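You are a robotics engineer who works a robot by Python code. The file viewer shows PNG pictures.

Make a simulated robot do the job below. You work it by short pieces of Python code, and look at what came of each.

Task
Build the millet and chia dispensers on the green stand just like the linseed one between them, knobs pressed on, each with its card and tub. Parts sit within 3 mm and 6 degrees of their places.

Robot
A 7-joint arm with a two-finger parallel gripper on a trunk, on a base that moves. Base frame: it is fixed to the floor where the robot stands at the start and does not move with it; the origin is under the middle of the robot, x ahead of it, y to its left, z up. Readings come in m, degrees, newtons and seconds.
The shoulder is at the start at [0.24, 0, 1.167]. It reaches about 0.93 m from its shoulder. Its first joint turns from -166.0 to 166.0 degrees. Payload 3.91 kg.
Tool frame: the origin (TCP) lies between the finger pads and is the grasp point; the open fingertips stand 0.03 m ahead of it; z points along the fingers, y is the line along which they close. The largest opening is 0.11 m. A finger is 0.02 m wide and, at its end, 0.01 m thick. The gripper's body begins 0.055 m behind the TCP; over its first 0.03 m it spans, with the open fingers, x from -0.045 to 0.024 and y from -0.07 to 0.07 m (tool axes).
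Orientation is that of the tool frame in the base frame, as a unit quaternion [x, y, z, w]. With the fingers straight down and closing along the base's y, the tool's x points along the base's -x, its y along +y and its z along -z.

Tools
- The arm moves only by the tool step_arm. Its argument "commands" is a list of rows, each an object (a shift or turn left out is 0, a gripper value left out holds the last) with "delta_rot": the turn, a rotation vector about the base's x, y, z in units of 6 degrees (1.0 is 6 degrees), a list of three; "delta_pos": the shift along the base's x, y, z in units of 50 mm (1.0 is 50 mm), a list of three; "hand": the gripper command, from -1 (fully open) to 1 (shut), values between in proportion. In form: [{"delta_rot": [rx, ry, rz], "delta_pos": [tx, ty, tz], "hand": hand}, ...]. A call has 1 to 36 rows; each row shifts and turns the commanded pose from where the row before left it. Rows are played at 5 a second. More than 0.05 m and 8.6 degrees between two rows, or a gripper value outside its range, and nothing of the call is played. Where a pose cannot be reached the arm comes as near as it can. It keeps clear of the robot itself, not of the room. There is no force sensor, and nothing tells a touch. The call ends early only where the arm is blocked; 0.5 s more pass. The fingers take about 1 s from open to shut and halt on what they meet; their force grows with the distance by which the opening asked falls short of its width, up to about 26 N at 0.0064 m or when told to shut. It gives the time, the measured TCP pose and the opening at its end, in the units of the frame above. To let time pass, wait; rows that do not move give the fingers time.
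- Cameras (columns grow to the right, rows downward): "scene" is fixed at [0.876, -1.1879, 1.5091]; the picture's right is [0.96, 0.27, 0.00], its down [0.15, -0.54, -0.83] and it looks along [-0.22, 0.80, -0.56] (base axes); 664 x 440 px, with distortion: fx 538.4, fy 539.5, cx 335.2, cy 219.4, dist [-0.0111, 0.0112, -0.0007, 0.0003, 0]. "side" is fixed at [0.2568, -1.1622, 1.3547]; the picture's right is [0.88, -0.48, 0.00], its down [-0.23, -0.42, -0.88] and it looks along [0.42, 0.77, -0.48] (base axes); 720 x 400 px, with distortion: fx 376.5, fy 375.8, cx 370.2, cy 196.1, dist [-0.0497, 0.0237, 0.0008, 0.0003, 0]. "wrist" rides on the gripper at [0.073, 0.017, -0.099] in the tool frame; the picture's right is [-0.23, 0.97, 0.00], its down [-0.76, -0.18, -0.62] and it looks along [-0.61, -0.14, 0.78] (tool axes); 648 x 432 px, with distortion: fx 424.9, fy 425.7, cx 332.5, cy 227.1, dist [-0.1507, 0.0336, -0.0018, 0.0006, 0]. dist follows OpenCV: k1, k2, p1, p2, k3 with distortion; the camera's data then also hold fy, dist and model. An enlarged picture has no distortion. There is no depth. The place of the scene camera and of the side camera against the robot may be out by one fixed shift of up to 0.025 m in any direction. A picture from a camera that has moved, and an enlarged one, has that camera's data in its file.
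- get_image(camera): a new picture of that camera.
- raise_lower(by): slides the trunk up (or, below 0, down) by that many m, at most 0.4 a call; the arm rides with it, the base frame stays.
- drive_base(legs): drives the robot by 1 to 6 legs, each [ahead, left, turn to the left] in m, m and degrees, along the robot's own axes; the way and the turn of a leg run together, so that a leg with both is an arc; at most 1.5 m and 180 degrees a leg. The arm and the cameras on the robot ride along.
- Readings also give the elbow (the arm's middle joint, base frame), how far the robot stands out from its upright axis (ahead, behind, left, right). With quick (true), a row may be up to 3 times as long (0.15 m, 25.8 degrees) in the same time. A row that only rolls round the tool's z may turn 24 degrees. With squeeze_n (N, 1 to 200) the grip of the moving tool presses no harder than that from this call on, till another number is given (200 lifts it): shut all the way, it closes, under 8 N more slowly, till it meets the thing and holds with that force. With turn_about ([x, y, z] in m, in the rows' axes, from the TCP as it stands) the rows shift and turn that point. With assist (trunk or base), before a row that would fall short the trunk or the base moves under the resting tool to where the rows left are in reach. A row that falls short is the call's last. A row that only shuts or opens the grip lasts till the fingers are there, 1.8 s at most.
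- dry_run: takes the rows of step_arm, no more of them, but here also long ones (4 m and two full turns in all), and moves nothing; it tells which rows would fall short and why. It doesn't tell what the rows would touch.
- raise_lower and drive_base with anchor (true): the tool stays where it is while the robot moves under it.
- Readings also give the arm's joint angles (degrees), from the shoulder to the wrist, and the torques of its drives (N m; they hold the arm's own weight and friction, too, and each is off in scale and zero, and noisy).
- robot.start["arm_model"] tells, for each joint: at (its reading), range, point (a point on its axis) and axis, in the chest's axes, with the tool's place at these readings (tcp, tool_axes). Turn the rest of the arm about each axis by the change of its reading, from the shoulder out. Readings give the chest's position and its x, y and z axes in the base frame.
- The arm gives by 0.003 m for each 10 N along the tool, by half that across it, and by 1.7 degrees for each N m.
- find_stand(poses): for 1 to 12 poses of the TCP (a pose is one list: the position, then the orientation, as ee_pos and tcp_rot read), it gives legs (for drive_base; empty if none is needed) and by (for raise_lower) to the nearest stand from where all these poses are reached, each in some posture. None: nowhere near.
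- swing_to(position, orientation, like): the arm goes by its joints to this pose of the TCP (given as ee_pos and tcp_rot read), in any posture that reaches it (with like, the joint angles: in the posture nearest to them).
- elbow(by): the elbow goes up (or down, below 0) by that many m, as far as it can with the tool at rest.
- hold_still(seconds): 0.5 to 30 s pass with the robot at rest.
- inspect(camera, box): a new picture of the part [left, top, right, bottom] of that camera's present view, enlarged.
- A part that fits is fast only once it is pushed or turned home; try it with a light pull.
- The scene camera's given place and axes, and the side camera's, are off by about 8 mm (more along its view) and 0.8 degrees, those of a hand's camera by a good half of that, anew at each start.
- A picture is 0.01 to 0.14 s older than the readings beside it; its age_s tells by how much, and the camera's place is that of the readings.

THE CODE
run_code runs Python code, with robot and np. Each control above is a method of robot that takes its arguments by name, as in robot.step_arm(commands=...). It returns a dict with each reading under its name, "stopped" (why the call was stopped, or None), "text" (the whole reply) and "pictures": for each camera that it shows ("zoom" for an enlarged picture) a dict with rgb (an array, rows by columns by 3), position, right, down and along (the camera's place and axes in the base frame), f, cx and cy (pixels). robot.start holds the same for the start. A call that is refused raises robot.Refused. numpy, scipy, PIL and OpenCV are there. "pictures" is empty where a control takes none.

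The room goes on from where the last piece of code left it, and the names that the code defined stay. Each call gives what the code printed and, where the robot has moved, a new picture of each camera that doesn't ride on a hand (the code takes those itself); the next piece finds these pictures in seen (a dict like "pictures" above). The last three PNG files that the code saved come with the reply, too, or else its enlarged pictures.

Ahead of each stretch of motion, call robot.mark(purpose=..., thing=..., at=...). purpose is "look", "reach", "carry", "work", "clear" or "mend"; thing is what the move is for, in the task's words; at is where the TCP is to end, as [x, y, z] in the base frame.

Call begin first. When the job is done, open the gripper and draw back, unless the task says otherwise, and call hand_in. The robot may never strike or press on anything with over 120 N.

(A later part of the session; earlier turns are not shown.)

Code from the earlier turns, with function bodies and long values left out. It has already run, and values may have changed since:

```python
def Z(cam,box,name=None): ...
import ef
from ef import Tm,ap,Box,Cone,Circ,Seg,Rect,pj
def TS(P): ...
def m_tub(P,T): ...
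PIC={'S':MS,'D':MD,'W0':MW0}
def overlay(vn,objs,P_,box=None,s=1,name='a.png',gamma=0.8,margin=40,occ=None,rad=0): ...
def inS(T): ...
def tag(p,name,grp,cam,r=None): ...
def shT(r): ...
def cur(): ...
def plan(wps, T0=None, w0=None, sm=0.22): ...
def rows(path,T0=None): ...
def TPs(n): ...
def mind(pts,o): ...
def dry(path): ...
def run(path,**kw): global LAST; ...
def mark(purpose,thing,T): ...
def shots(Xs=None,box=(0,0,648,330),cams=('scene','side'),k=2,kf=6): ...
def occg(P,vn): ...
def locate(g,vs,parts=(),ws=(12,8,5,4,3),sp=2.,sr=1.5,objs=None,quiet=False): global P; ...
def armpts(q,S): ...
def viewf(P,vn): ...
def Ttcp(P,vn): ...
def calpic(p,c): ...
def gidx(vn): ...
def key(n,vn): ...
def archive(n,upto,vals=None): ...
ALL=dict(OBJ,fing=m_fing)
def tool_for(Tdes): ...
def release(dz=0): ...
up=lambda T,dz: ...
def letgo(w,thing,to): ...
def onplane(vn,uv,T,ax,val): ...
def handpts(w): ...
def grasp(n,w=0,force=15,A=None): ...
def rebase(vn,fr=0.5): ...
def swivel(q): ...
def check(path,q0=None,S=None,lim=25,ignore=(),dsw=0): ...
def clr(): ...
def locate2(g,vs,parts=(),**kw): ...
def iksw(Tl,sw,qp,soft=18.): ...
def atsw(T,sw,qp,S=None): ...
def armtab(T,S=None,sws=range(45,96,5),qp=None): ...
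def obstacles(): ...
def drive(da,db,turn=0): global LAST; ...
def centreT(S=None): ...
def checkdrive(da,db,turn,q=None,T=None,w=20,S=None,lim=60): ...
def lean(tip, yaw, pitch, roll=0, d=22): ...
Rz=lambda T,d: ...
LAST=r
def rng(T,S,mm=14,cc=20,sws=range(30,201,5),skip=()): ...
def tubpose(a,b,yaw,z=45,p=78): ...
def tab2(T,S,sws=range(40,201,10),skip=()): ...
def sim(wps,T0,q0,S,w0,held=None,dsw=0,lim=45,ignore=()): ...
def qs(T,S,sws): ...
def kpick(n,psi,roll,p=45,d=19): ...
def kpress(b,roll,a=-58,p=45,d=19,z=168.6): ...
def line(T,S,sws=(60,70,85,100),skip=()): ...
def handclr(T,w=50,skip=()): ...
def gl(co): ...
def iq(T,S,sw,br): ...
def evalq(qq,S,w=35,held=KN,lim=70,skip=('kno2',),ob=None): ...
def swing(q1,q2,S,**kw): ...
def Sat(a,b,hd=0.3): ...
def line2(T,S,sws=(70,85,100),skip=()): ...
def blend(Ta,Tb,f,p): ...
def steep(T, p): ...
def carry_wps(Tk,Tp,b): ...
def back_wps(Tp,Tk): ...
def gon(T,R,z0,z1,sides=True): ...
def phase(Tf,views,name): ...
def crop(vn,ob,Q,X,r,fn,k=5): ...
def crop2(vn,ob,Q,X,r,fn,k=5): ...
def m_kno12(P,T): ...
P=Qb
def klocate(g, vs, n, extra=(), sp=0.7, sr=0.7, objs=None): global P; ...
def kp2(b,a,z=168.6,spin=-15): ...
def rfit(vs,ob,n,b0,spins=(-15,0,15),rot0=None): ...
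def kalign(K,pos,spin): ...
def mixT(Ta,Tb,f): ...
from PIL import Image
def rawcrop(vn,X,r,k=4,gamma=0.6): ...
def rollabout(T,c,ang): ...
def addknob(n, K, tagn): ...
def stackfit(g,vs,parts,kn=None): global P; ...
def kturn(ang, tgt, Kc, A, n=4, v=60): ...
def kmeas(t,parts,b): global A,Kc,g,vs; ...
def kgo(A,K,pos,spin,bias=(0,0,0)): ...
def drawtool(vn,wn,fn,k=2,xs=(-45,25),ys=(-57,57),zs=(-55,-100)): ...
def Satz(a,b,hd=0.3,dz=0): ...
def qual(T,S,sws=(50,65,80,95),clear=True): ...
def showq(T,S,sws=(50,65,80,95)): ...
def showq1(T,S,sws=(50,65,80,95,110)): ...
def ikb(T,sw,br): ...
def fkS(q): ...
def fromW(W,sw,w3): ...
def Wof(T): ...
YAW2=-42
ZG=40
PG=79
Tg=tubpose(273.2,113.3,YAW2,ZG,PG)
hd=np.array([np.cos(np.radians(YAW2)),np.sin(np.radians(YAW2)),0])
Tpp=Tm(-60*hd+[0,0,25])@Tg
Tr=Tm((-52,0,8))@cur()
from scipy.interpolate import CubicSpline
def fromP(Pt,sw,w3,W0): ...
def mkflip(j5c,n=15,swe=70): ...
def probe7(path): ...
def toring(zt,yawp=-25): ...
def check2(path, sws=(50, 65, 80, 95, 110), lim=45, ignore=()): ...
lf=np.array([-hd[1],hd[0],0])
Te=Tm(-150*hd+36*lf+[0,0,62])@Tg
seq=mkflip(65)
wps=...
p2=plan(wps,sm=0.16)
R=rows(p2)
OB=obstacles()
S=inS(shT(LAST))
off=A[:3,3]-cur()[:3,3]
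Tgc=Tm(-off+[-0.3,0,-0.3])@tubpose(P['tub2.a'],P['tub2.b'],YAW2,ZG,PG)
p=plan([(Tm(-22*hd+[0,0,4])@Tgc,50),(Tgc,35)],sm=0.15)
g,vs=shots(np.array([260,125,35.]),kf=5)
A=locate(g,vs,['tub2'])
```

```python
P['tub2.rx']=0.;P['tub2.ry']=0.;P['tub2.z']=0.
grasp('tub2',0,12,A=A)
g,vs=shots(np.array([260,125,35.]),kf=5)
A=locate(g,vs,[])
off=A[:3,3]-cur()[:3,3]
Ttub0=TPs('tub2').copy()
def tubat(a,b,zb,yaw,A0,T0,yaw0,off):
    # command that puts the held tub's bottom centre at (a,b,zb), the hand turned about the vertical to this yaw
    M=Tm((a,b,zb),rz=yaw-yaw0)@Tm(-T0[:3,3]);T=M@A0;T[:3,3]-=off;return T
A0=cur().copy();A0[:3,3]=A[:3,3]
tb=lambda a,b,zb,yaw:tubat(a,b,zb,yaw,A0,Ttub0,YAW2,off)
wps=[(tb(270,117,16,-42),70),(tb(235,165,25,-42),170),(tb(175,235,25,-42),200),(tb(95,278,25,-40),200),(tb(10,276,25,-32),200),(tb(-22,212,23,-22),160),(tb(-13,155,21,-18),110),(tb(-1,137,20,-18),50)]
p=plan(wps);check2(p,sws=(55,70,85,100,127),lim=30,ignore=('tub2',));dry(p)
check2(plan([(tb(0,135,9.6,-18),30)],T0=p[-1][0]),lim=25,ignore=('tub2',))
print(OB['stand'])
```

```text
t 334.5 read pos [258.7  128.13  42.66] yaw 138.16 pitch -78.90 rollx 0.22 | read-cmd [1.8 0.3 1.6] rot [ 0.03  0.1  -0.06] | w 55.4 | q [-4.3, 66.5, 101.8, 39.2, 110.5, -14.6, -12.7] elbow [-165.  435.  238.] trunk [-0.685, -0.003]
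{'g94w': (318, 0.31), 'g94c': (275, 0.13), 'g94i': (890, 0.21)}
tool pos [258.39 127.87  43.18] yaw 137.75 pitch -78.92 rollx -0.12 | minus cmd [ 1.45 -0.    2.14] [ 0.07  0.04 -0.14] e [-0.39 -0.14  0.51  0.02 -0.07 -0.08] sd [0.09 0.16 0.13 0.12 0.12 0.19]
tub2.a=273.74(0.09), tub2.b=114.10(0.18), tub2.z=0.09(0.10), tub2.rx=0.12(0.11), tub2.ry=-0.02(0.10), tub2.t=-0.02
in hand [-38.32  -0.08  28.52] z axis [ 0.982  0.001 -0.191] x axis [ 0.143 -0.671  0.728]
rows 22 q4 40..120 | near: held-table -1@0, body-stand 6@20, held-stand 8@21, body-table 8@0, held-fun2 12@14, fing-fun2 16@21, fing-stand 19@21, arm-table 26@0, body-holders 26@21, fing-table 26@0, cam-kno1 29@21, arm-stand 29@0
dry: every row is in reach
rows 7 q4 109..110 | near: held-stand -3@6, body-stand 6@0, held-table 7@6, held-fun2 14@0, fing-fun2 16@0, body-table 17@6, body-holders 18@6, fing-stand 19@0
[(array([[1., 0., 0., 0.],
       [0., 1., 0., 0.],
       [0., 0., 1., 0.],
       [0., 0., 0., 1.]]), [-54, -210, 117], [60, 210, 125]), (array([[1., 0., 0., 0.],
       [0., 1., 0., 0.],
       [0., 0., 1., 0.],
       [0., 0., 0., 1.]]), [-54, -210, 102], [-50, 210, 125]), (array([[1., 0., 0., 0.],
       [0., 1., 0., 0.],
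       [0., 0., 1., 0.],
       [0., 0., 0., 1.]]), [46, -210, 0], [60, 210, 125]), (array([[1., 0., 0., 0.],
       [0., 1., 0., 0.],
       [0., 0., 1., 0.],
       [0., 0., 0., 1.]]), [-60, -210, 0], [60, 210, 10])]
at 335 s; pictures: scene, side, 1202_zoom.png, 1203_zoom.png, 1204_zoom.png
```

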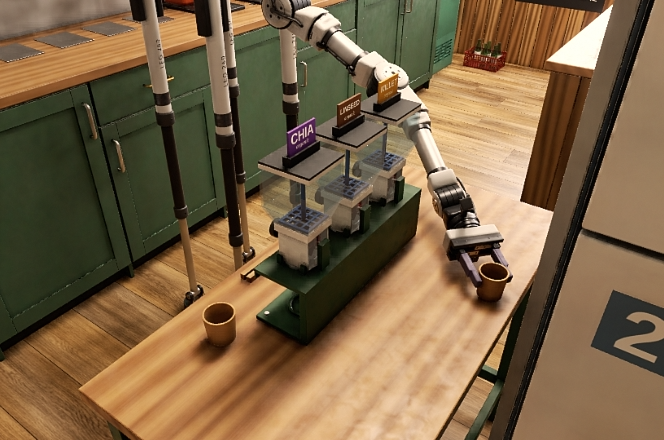

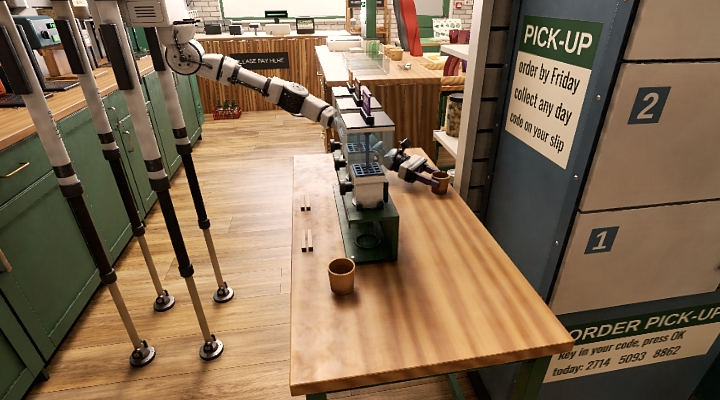

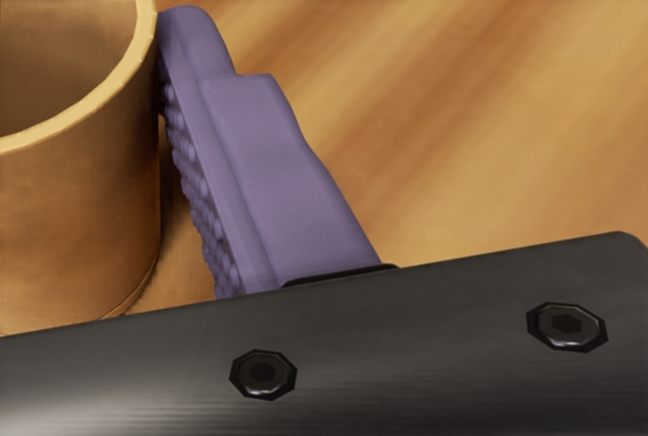

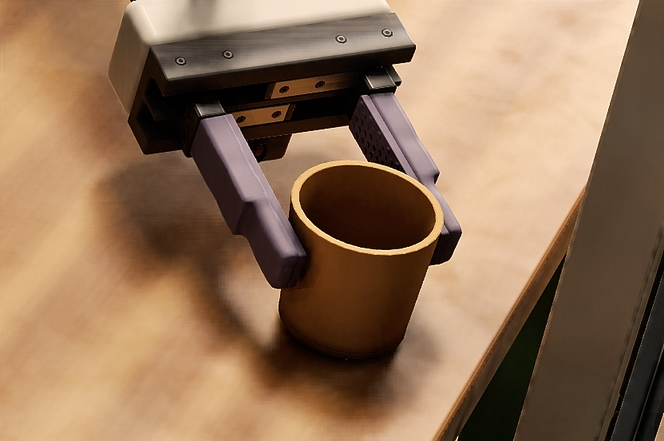

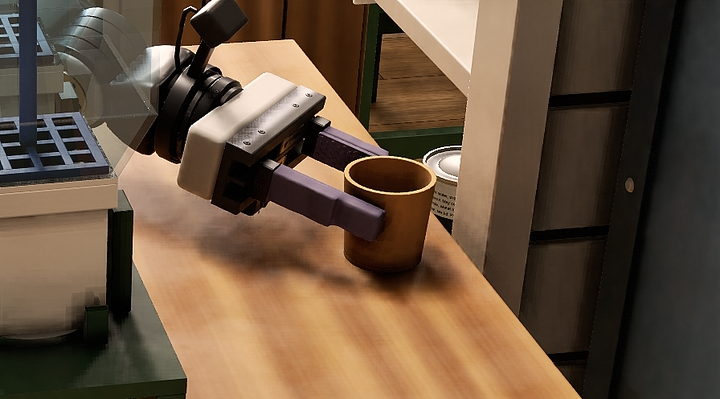

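```python
YP=-8
wps=[(tb(270,117,16,-42),70),(tb(235,165,25,-42),170),(tb(175,235,25,-42),200),(tb(95,278,25,-39),200),(tb(10,276,25,-28),200),(tb(-24,214,23,-14),160),(tb(-14,157,22,YP),110),(tb(-2,137,20,YP),50)]
p=plan(wps)
check2([(Tm(off)@T,w) for T,w in p],sws=(55,70,85,100,127),lim=30,ignore=('tub2',));assert dry(p)
for sw in(55,70,85,100): print(np.round(ikb(p[-1][0],sw,1)))
mark('carry','tub for the millet dispenser',tb(0,135,9.6,YP))
run(p);clr()
g,vs=shots(np.array([-10,135,55.]),kf=6)
A=locate(g,vs,[])
Image.fromarray(PIC[vs[0]]['rgb']).save('a.png')
overlay(vs[0],ALL,P,None,1,'b.png',0.7,occ=occg)
```

```text
rows 22 q4 40..120 | near: held-table 1@0, held-fun2 9@14, held-stand 10@21, body-stand 10@21, body-table 10@0, fing-fun2 13@21, fing-stand 19@20, body-holders 24@19, arm-table 28@0, fing-table 28@0, arm-stand 30@0
dry: every row is in reach
[  5.  91. 139. 107.  -5. -96.  40.]
[ -4.  82. 130. 107.   5. -96.  53.]
[-11.  73. 123. 107.  15. -94.  64.]
[-18.  62. 117. 107.  24. -90.  76.]
t 339.6 read pos [-23.24 139.07  63.96] yaw 171.59 pitch -78.72 rollx -0.05 | read-cmd [ 0.6 -0.8  3. ] rot [ 0.05  0.28 -0.37] | w 55.3 | q [-23.5, 52.4, 111.2, 107.8, 31.3, -83.9, 86.1] elbow [-227.  530.  157.] trunk [-0.685, -0.003]
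sw 113.7 arm clearance 35 (holders)
{'g95w': (294, 0.54), 'g95c': (1140, 0.36), 'g95i': (1815, 0.38)}
tool pos [-22.43 139.81  63.52] yaw 171.62 pitch -78.65 rollx 0.12 | minus cmd [ 1.45 -0.02  2.58] [ 0.03  0.35 -0.5 ] e [ 1.01  0.43 -0.44  0.    0.08 -0.13] sd [0.21 0.05 0.05 0.05 0.06 0.1 ]
tub2.a=-2.30(0.30), tub2.b=136.75(0.10), tub2.z=20.05(0.48), tub2.rx=0.55(0.22), tub2.ry=0.61(0.29), tub2.t=33.75
in hand [-38.62   0.04  28.52] z axis [ 0.983  0.    -0.183] x axis [ 0.135 -0.672  0.728]
at 340 s; pictures: scene, side, a.png, b.png
```

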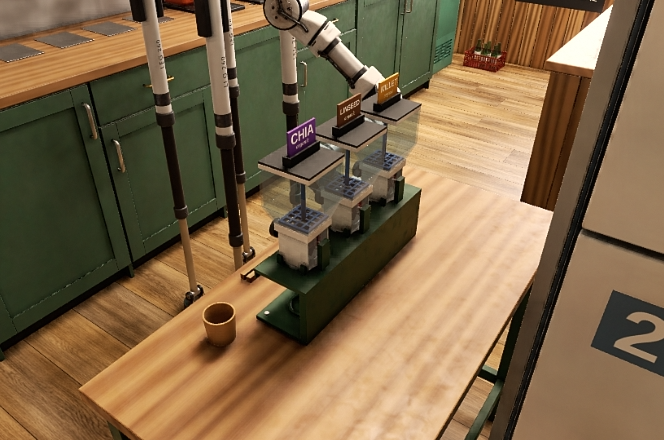

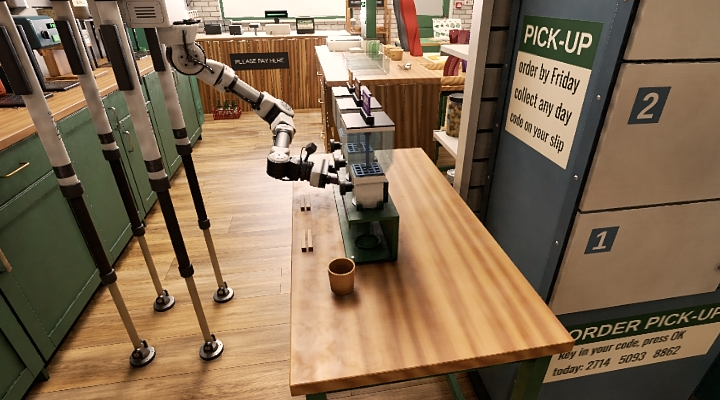

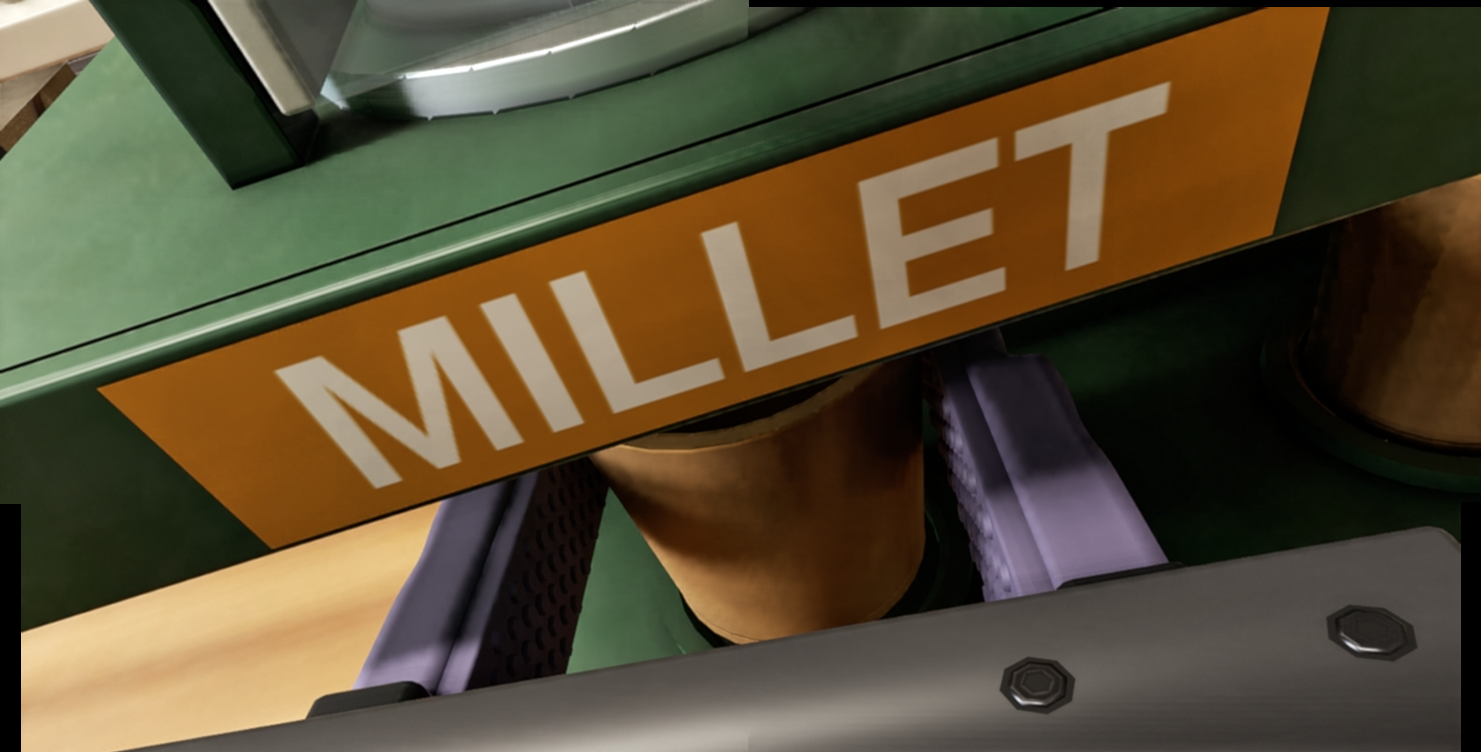

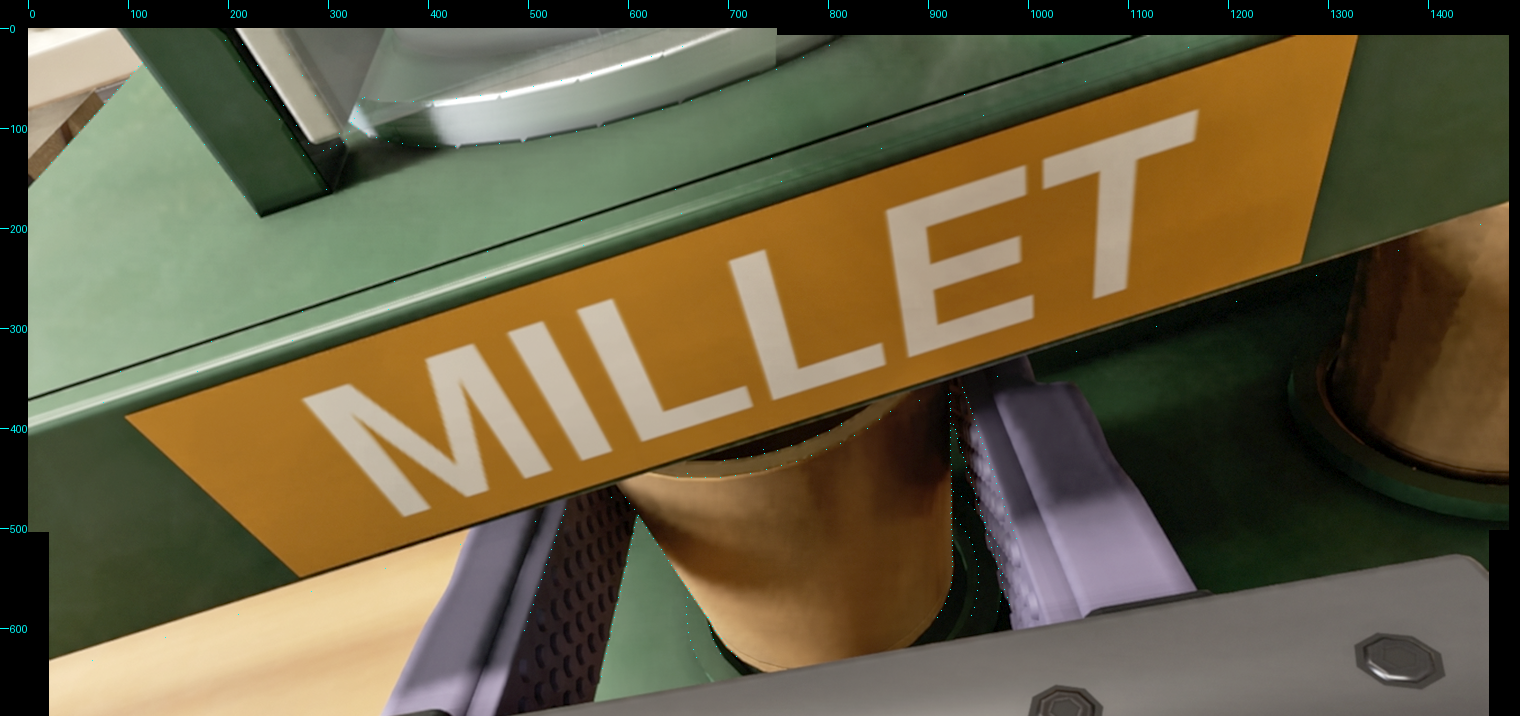

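```python
Q=dict(P);Q.update(ua=0.,ub=0.,uz=9.6)
o=dict(ALL);o['stub']=lambda Q,vn:m_tub(Q,TS(Q)@Tm((Q['ua'],Q['ub'],Q['uz'])))+[Circ(TS(Q),Q['rgz'],Q['rg0']),Circ(TS(Q),Q['rgz'],Q['rg1'])]
tag(Z('wrist',[486,130,648,238]),g+'x',g,'wrist')
Q,sd=ef.fit(Q,['ua','ub','uz'],o,viewf,[vs[0],g+'x'],ws=(8,6,4,3),ds=1.,occ=occg,prior={'ua':(0,3),'ub':(0,3),'uz':(9.6,.2)})
print(np.round([Q[k] for k in('ua','ub','uz')],2),np.round([sd[k] for k in('ua','ub','uz')],2))
overlay(vs[0],o,Q,(1180,150,300,400),3,'b.png',0.45,occ=occg)
```

```text
{'g95w': (535, 0.57), 'g95x': (57, 0.63)}
[ 1.44 -0.38  9.6 ] [0.17 0.15 0.2 ]
at 340 s; pictures: b.png
```

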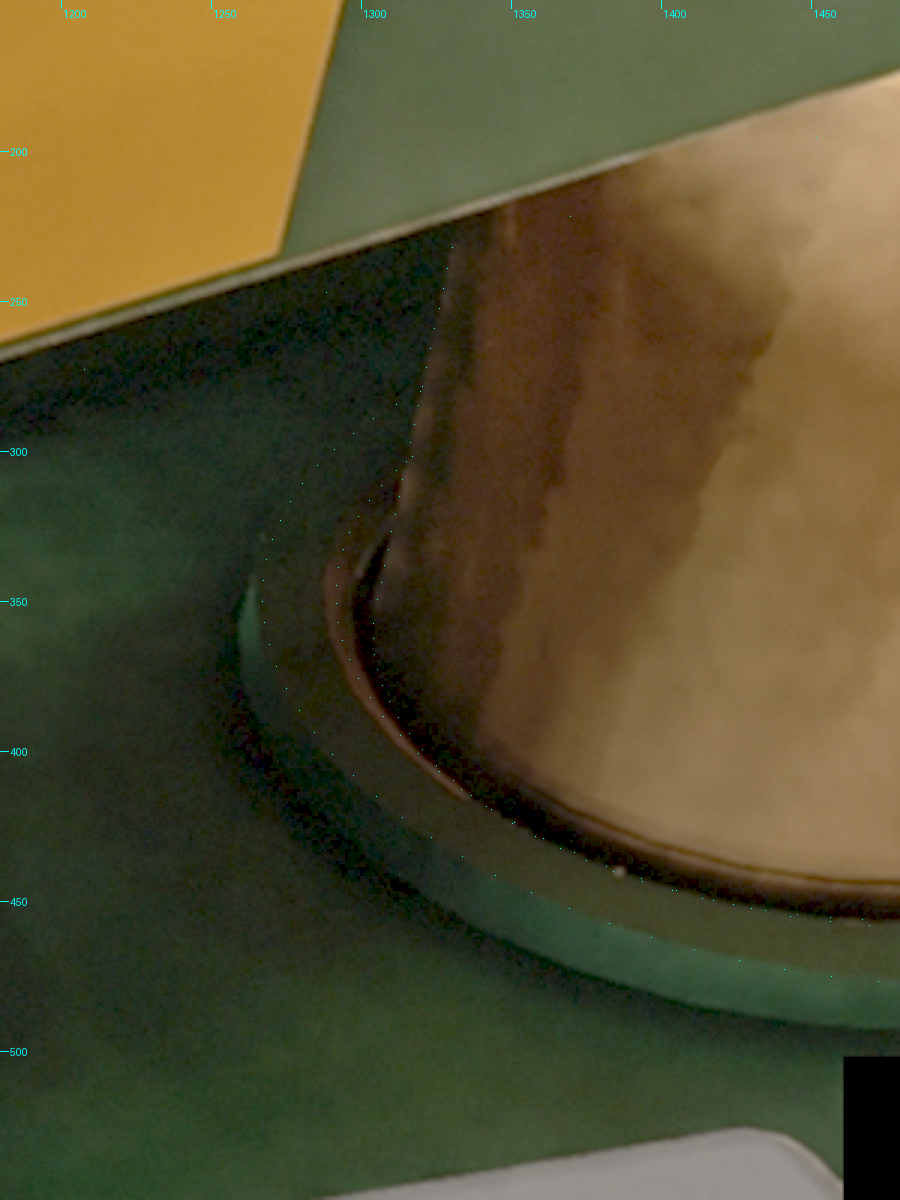

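```python
d=np.array([0.4,135.0,9.6])-TPs('tub2')[:3,3];T0_=cur()
p=plan([(Tm((d[0],d[1],-3))@T0_,20),(Tm(d+[0,0,-0.6])@T0_,16)],sm=0.12)
mark('carry','tub for the millet dispenser',p[-1][0])
run(p)
g,vs=shots(np.array([-10,135,55.]),kf=6)
ALL['stub']=lambda Q,vn:m_tub(Q,TS(Q)@Tm((0,0,9.6)))+[Circ(TS(Q),Q['rgz'],Q['rg0']),Circ(TS(Q),Q['rgz'],Q['rg1'])]
A=locate(g,vs,[])
overlay(vs[0],ALL,P,None,1,'b.png',0.55,occ=occg)
overlay(vs[2],ALL,P,None,2,'a.png',0.55,occ=occg)
```

```text
t 341.5 read pos [-18.4  138.52  52.96] yaw 172.38 pitch -78.92 rollx 0.39 | read-cmd [2.8 0.4 3.1] rot [-0.06  0.09 -0.01] | w 55.3 | q [-22.8, 51.6, 111.4, 105.6, 32.3, -83.4, 84.9] elbow [-231.  525.  154.] trunk [-0.685, -0.003]
{'g96w': (325, 0.5), 'g96c': (1140, 0.36), 'g96i': (1810, 0.38)}
tool pos [-20.26 137.98  53.06] yaw 172.26 pitch -78.88 rollx -0.09 | minus cmd [ 0.92 -0.1   3.17] [0.03 0.12 0.35] e [-1.94  0.1   0.1   0.1  -0.01  0.35] sd [0.15 0.05 0.1  0.03 0.13 0.06]
tub2.a=0.01(0.22), tub2.b=135.24(0.09), tub2.z=9.99(0.31), tub2.rx=0.30(0.15), tub2.ry=0.31(0.25), tub2.t=34.24
in hand [-38.32   0.04  28.38] z axis [ 0.983  0.    -0.185] x axis [ 0.138 -0.668  0.731]
at 342 s; pictures: scene, side, b.png, a.png
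```

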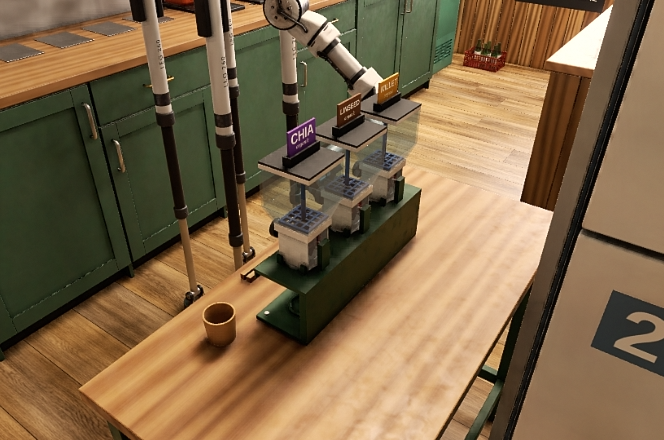

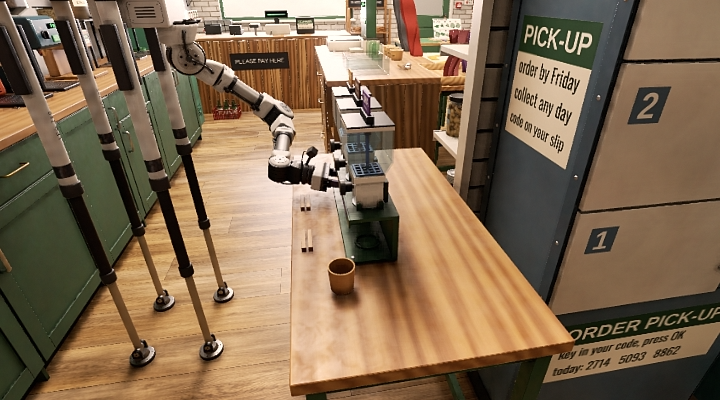

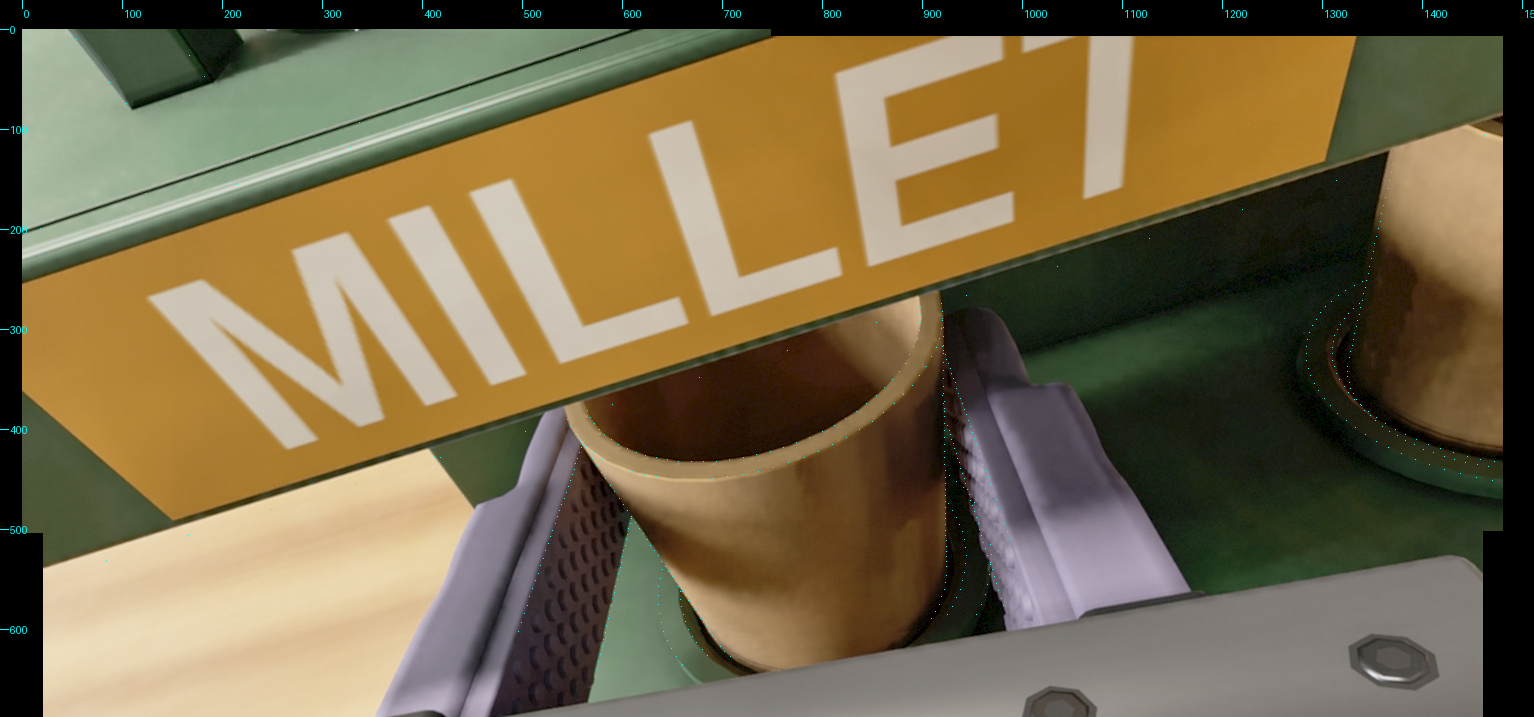

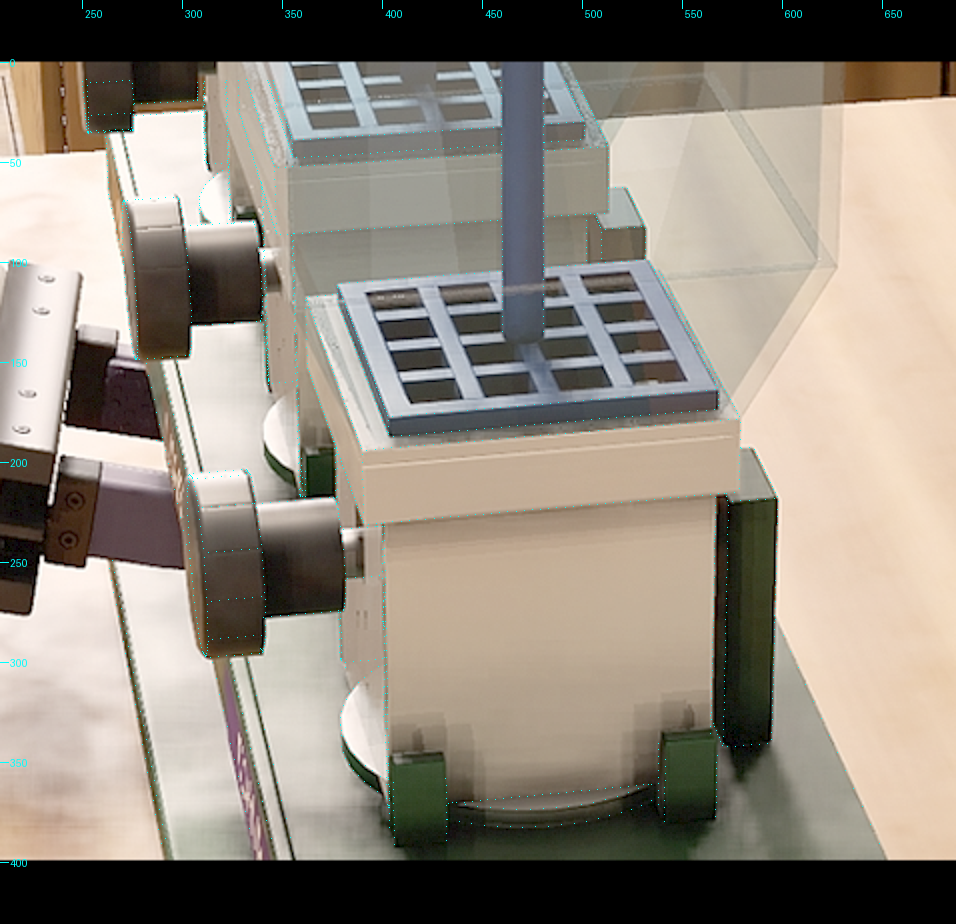

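```python
Tb=Tm((-72,10,12))@cur()
letgo(70,'tub for the millet dispenser',Tb)
p=plan([(Tm((-40,5.5,2))@cur(),80),(Tb,110)],sm=0.15);check2(p,sws=(85,100,115,130),lim=22,ignore=('tub2',));assert dry(p)
run(p);clr()
g,vs=shots(np.array([-10,135,55.]),kf=6)
P['tub2.z']=9.6;P['tub2.rx']=0.;P['tub2.ry']=0.
A=locate(g,vs,['tub2'])
overlay(vs[0],ALL,P,None,1,'b.png',0.55,occ=occg)
```

```text
t 342.3 read pos [-20.32 137.33  52.16] yaw 171.93 pitch -78.90 rollx 0.02 | read-cmd [ 0.9 -0.8  2.3] rot [ 0.01  0.1  -0.09] | w 69.4 | q [-22.9, 51.6, 111.6, 105.5, 32.4, -83.3, 84.7] elbow [-231.  525.  154.] trunk [-0.685, -0.003]
rows 8 q4 106..116 | near: body-holders 7@4, body-table 16@0, body-stand 19@0, arm-holders 21@1
dry: every row is in reach
t 344.3 read pos [-91.03 147.34  62.86] yaw 171.93 pitch -78.90 rollx 0.02 | read-cmd [ 2.1 -0.7  1. ] rot [ 0.01  0.1  -0.09] | w 69.4 | q [-25.8, 49.9, 118.1, 115.9, 36.4, -92.7, 86.9] elbow [-244.  533.  143.] trunk [-0.685, -0.003]
sw 117.7 arm clearance 44 (holders)
{'g97w': (759, 0.41), 'g97c': (1133, 0.35), 'g97i': (1886, 0.34)}
tool pos [-91.86 148.    63.55] yaw 172.52 pitch -78.90 rollx 0.68 | minus cmd [ 1.33 -0.08  1.66] [-0.12  0.12 -0.15] e [-0.56  0.9   0.69 -0.11  0.06 -0.06] sd [0.11 0.08 0.06 0.02 0.07 0.04]
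tub2.a=-0.35(0.22), tub2.b=134.97(0.08), tub2.z=10.18(0.11), tub2.rx=0.14(0.08), tub2.ry=0.17(0.10), tub2.t=34.24
at 344 s; pictures: scene, side, b.png
```

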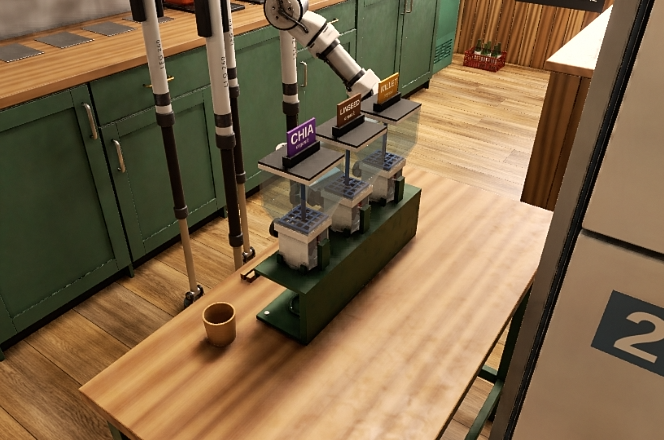

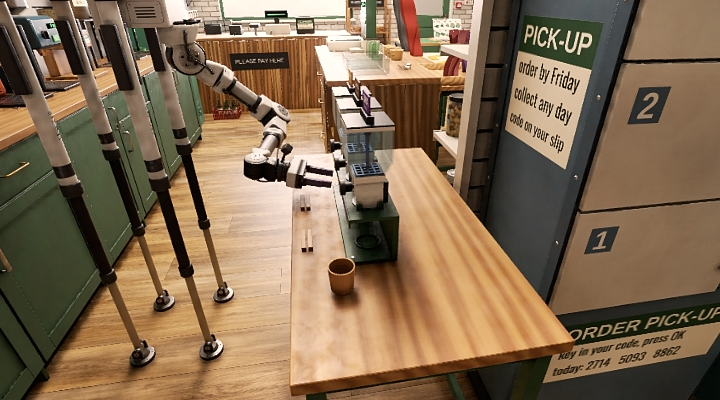

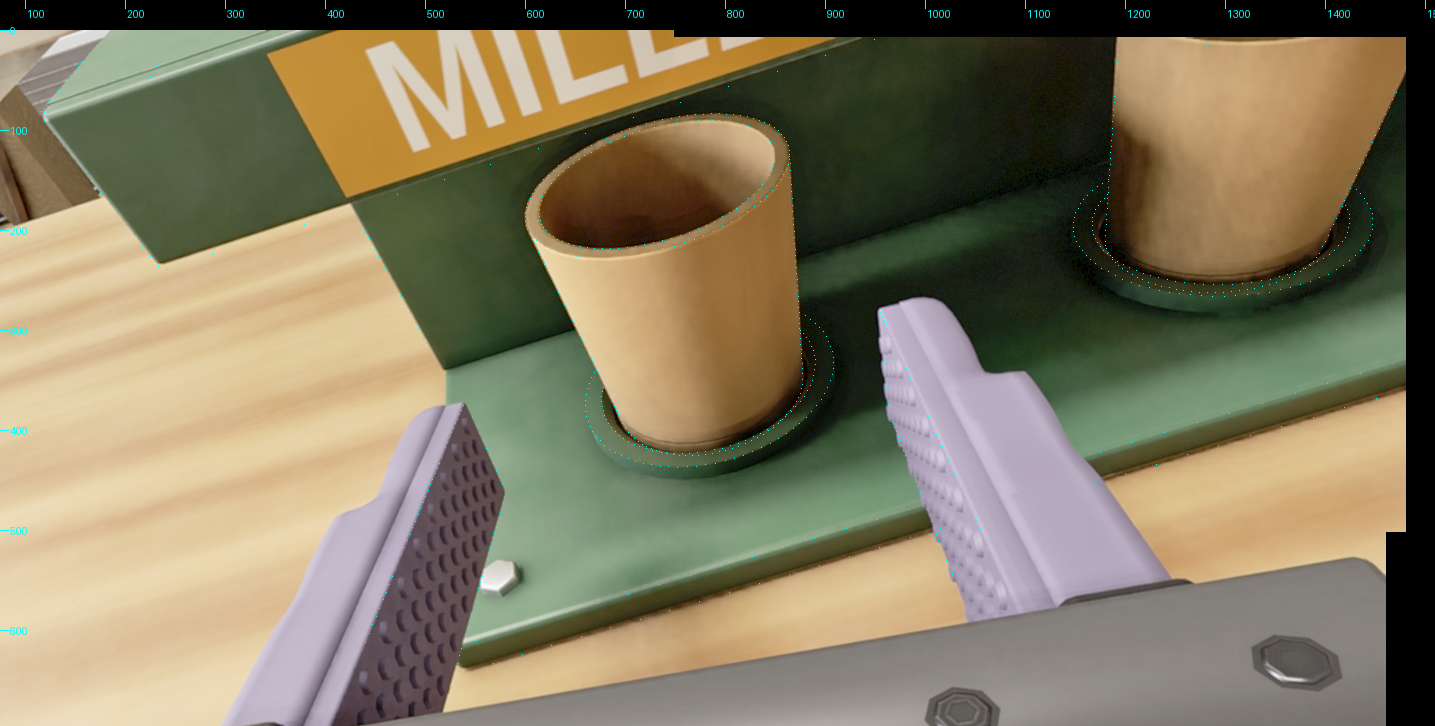

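```python
YAW1=-52
hd1=np.array([np.cos(np.radians(YAW1)),np.sin(np.radians(YAW1)),0]);lf1=np.array([-hd1[1],hd1[0],0])
off=np.array([1.2,-0.8,2.0])
Tg1=Tm(-off)@tubpose(-79.4,-279.2,YAW1,ZG,PG);Tpp1=Tm(-58*hd1+[0,0,22])@Tg1
wps=[(tubpose(-100,110,-13,74,PG),150,72),(tubpose(-125,-20,-30,80,PG),240),(tubpose(-132,-160,-47,75,PG),240),(Tpp1,160)]
p=plan(wps);check2(p,sws=(70,85,100,118,135),lim=40);dry(p)
check2(plan([(Tm(-22*hd1+[0,0,4])@Tg1,50),(Tg1,35)],T0=Tpp1,w0=72),sws=(70,85,100,118,135),lim=35)
for sw in(70,85,100,118,135): print(np.round(ikb(Tg1,sw,1)),np.round(ikb(tubpose(0,-135,-12,50,PG),sw,1)))
```

```text
rows 14 q4 71..117 | near: body-holders 14@0, body-table 29@0, fing-stand 31@3, fing-tub1 32@13, fing-fun2 33@0, fing-tub2 35@2, fing-fun1 37@9
dry: every row is in reach
rows 12 q4 48..71 | near: fing-tub1 -2@10, body-table 8@11, body-holders 9@5, arm-holders 19@7, arm-table 26@11, fing-table 26@11, fing-stand 26@8, body-stand 31@11
[ 40.  73. 119.  47.  16. -40.  53.] [ 36.  76. 119.  55. -10. -77.  59.]
[ 38.  68. 106.  47.  23. -38.  61.] [ 33.  69. 107.  55.   2. -77.  66.]
[ 37.  62.  92.  47.  30. -36.  70.] [ 32.  62.  94.  55.  14. -76.  73.]
[ 38.  55.  75.  47.  37. -32.  81.] [ 33.  54.  78.  55.  28. -73.  81.]
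[ 41.  49.  58.  47.  44. -27.  91.] [ 36.  47.  60.  55.  41. -69.  88.]
at 344 s; pictures: scene, side
```

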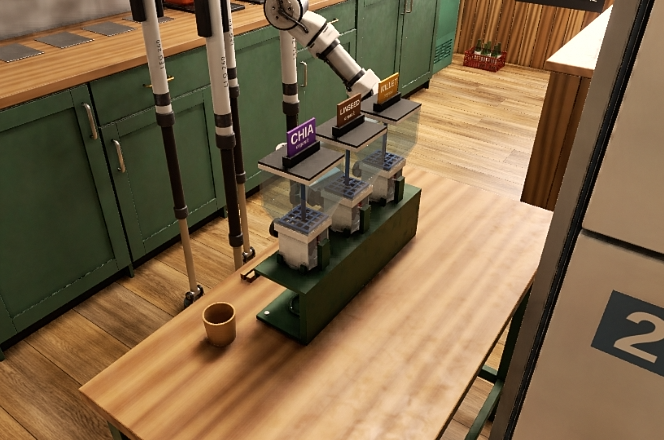

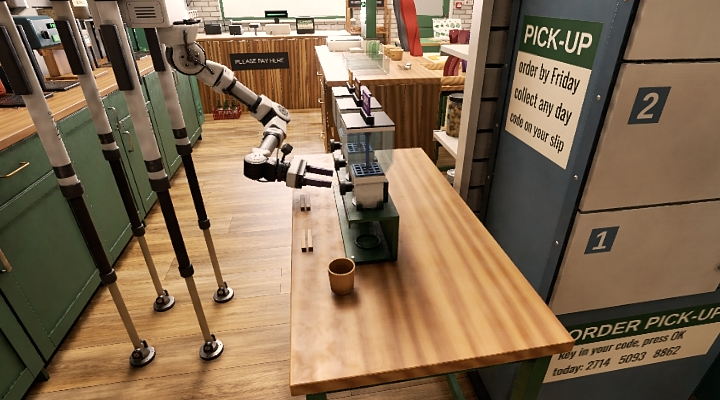

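```python
mark('reach','tub for the chia dispenser',Tg1)
run(p);clr()
g,vs=shots(np.array([-85,-270,35.]),kf=5)
A=locate(g,vs,['tub1'])
Image.fromarray(PIC[vs[0]]['rgb']).save('a.png')
```

```text
t 347.4 read pos [-127.11 -220.38   64.26] yaw 128.31 pitch -79.17 rollx 0.22 | read-cmd [ 1.3 -3.2  0.4] rot [-0.16 -0.07  0.09] | w 71.6 | q [24.3, 58.3, 92.8, 70.4, 26.5, -45.6, 83.1] elbow [-232.  288.  196.] trunk [-0.685, -0.003]
sw 107.6 arm clearance 40 (holders)
{'g98w': (588, 0.29), 'g98c': (454, 0.26), 'g98i': (676, 0.28)}
tool pos [-127.43 -218.78   64.85] yaw 128.24 pitch -79.18 rollx 0.32 | minus cmd [ 0.97 -1.56  1.04] [-0.17 -0.06 -0.07] e [ 0.22  1.61  0.59 -0.01  0.02 -0.16] sd [0.06 0.1  0.07 0.05 0.04 0.04]
tub1.a=-79.50(0.07), tub1.b=-279.19(0.08), tub1.z=0.01(0.05), tub1.rx=-0.02(0.07), tub1.ry=0.04(0.07), tub1.t=0.00
at 347 s; pictures: scene, side, a.png
```

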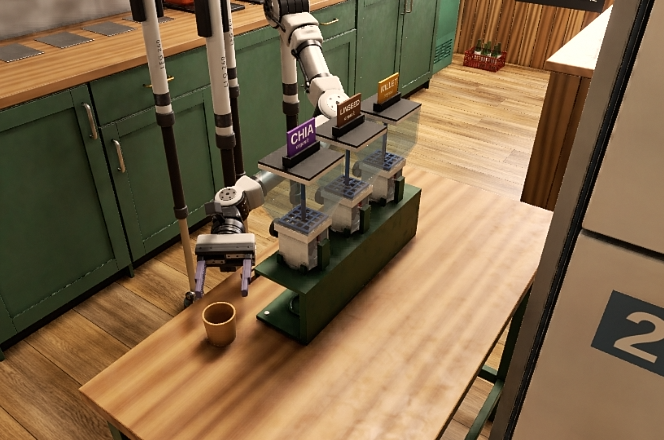

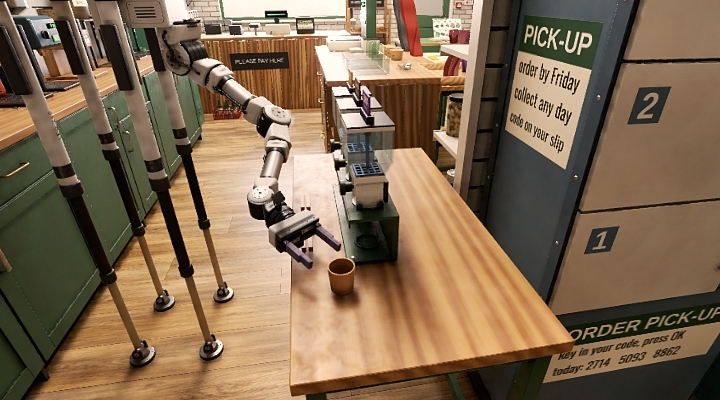

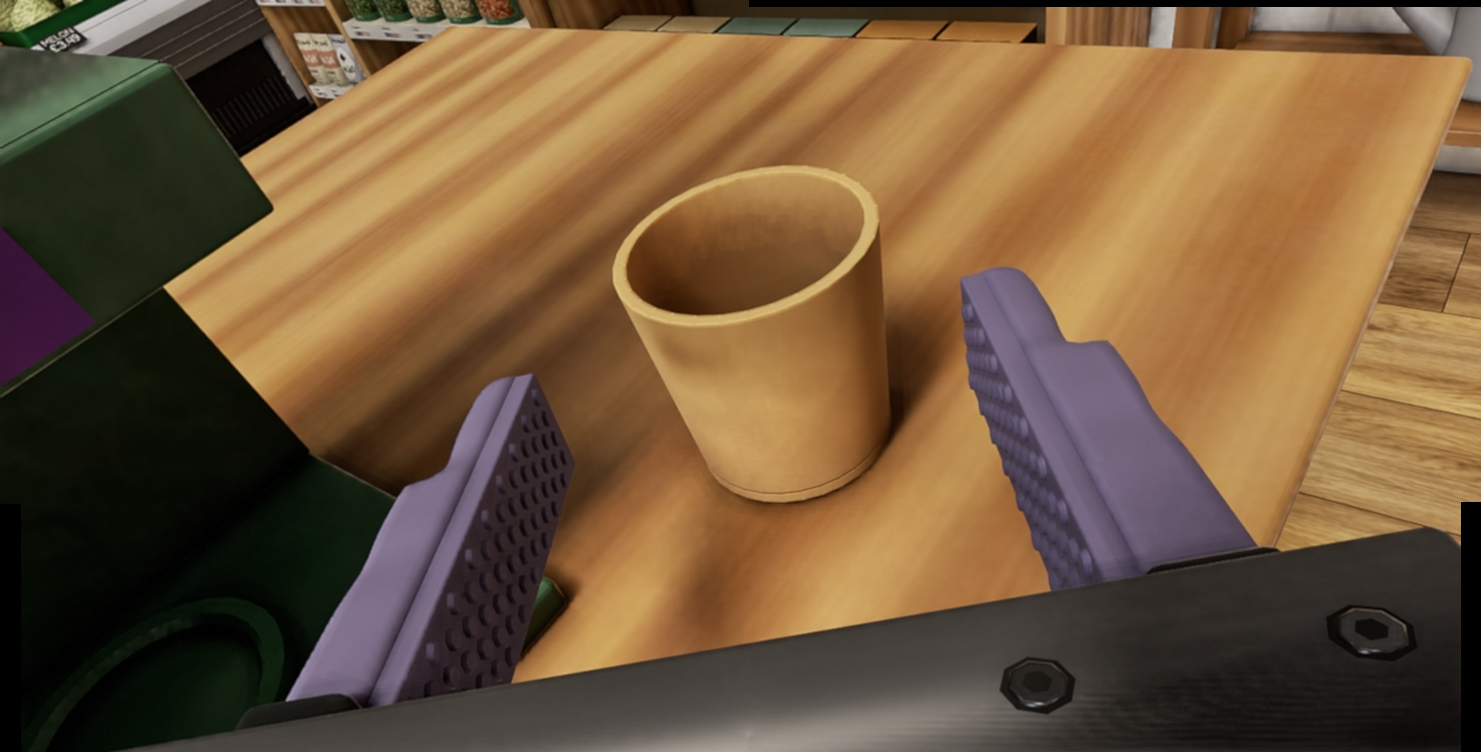

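```python
off=A[:3,3]-cur()[:3,3]
Tgc=Tm(-off+[0,-0.2,-0.3])@tubpose(P['tub1.a'],P['tub1.b'],YAW1,ZG,PG)
p=plan([(Tm(-22*hd1+[0,0,6])@Tgc,60),(Tgc,40)],sm=0.15);check2(p,sws=(90,110,130),lim=25);assert dry(p)
mark('reach','tub for the chia dispenser',Tgc)
run(p);clr()
g,vs=shots(np.array([-85,-270,35.]),kf=5)
A=locate(g,vs,['tub1'])
c=ap(np.linalg.inv(A)@TPs('tub1'),[0,0,ZG]);print('tub axis in tool',np.round(c,2))
if abs(c[1])<2.5 and 16<c[2]<23:
    P['tub1.rx']=0.;P['tub1.ry']=0.;P['tub1.z']=0.
    grasp('tub1',0,12,A=A)
    g,vs=shots(np.array([-85,-270,35.]),kf=5)
    A=locate(g,vs,[])
    off=A[:3,3]-cur()[:3,3];Ttub0=TPs('tub1').copy();A0=cur().copy();A0[:3,3]=A[:3,3]
    tb=lambda a,b,zb,yaw:tubat(a,b,zb,yaw,A0,Ttub0,YAW1,off)
    YP=-10
    wps=[(tb(-80,-277,16,-52),70),(tb(-85,-250,24,-42),130),(tb(-70,-195,24,-24),140),(tb(-35,-150,22,YP-2),120),(tb(-2,-136,20,YP),60)]
    p=plan(wps);check2([(Tm(off)@T,w) for T,w in p],sws=(70,85,100,127),lim=30,ignore=('tub1',));dry(p)
    check2([(Tm(off)@T,w) for T,w in plan([(tb(0,-135,9.6,YP),30)],T0=p[-1][0])],sws=(70,100,127),lim=25,ignore=('tub1',))
```

```text
rows 10 q4 48..71 | near: fing-tub1 -1@9, body-table 9@9, body-holders 10@4, arm-holders 20@9
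dry: every row is in reach
t 349.9 read pos [ -89.99 -263.64   43.76] yaw 128.31 pitch -79.17 rollx 0.22 | read-cmd [ 2.6 -1.3  1.3] rot [-0.16 -0.07  0.09] | w 71.6 | q [36.7, 60.2, 88.3, 47.2, 31.6, -34.8, 73.0] elbow [-265.  232.  212.] trunk [-0.685, -0.003]
sw 104.4 arm clearance 21 (holders)
{'g99w': (408, 0.31), 'g99c': (456, 0.28), 'g99i': (616, 0.31)}
tool pos [ -90.64 -262.58   44.1 ] yaw 127.48 pitch -79.02 rollx -0.61 | minus cmd [ 1.91 -0.22  1.62] [ 0.06 -0.1   0.07] e [-0.27  1.22  0.34  0.2  -0.1  -0.02] sd [0.05 0.1  0.09 0.08 0.1  0.04]
tub1.a=-79.49(0.09), tub1.b=-279.03(0.09), tub1.z=0.11(0.07), tub1.rx=0.21(0.08), tub1.ry=0.07(0.09), tub1.t=0.00
tub axis in tool [-0.11  1.42 20.36]
t 351.6 read pos [ -90.11 -263.58   44.16] yaw 128.31 pitch -79.17 rollx 0.22 | read-cmd [ 2.4 -1.2  1.7] rot [-0.16 -0.07  0.09] | w 55.2 | q [36.9, 60.2, 88.3, 47.1, 31.6, -34.9, 72.9] elbow [-265.  232.  212.] trunk [-0.685, -0.003]
{'g100w': (376, 0.36), 'g100c': (438, 0.34), 'g100i': (602, 0.33)}
tool pos [ -91.55 -263.12   43.95] yaw 127.54 pitch -78.99 rollx -0.52 | minus cmd [ 1.01 -0.76  1.47] [ 0.07 -0.07  0.05] e [-1.2   0.9  -0.21  0.22 -0.07 -0.04] sd [0.05 0.1  0.1  0.08 0.11 0.05]
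tub1.a=-79.27(0.09), tub1.b=-278.79(0.08), tub1.z=0.08(0.07), tub1.rx=0.19(0.08), tub1.ry=0.11(0.09), tub1.t=0.02
in hand [-39.26   0.06  27.92] z axis [ 0.982 -0.001 -0.187] x axis [ 0.114 -0.788  0.605]
rows 15 q4 48..61 | near: held-table 1@0, body-stand 7@14, held-fun1 9@8, held-stand 10@14, body-table 11@0, fing-fun1 15@8, fing-stand 18@14, body-holders 20@7, body-fun1 21@14, arm-holders 22@0, arm-table 29@0, fing-table 29@0, cam-kno2 29@14
dry: every row is in reach
rows 7 q4 53..55 | near: held-stand -0@6, body-stand 7@0, held-table 10@6, held-fun1 12@0, fing-fun1 15@0, body-holders 16@6, fing-stand 18@0, body-fun1 19@6, body-table 20@6, arm-holders 24@6
at 352 s; pictures: scene, side, 1269_zoom.png, 1270_zoom.png, 1271_zoom.png
```

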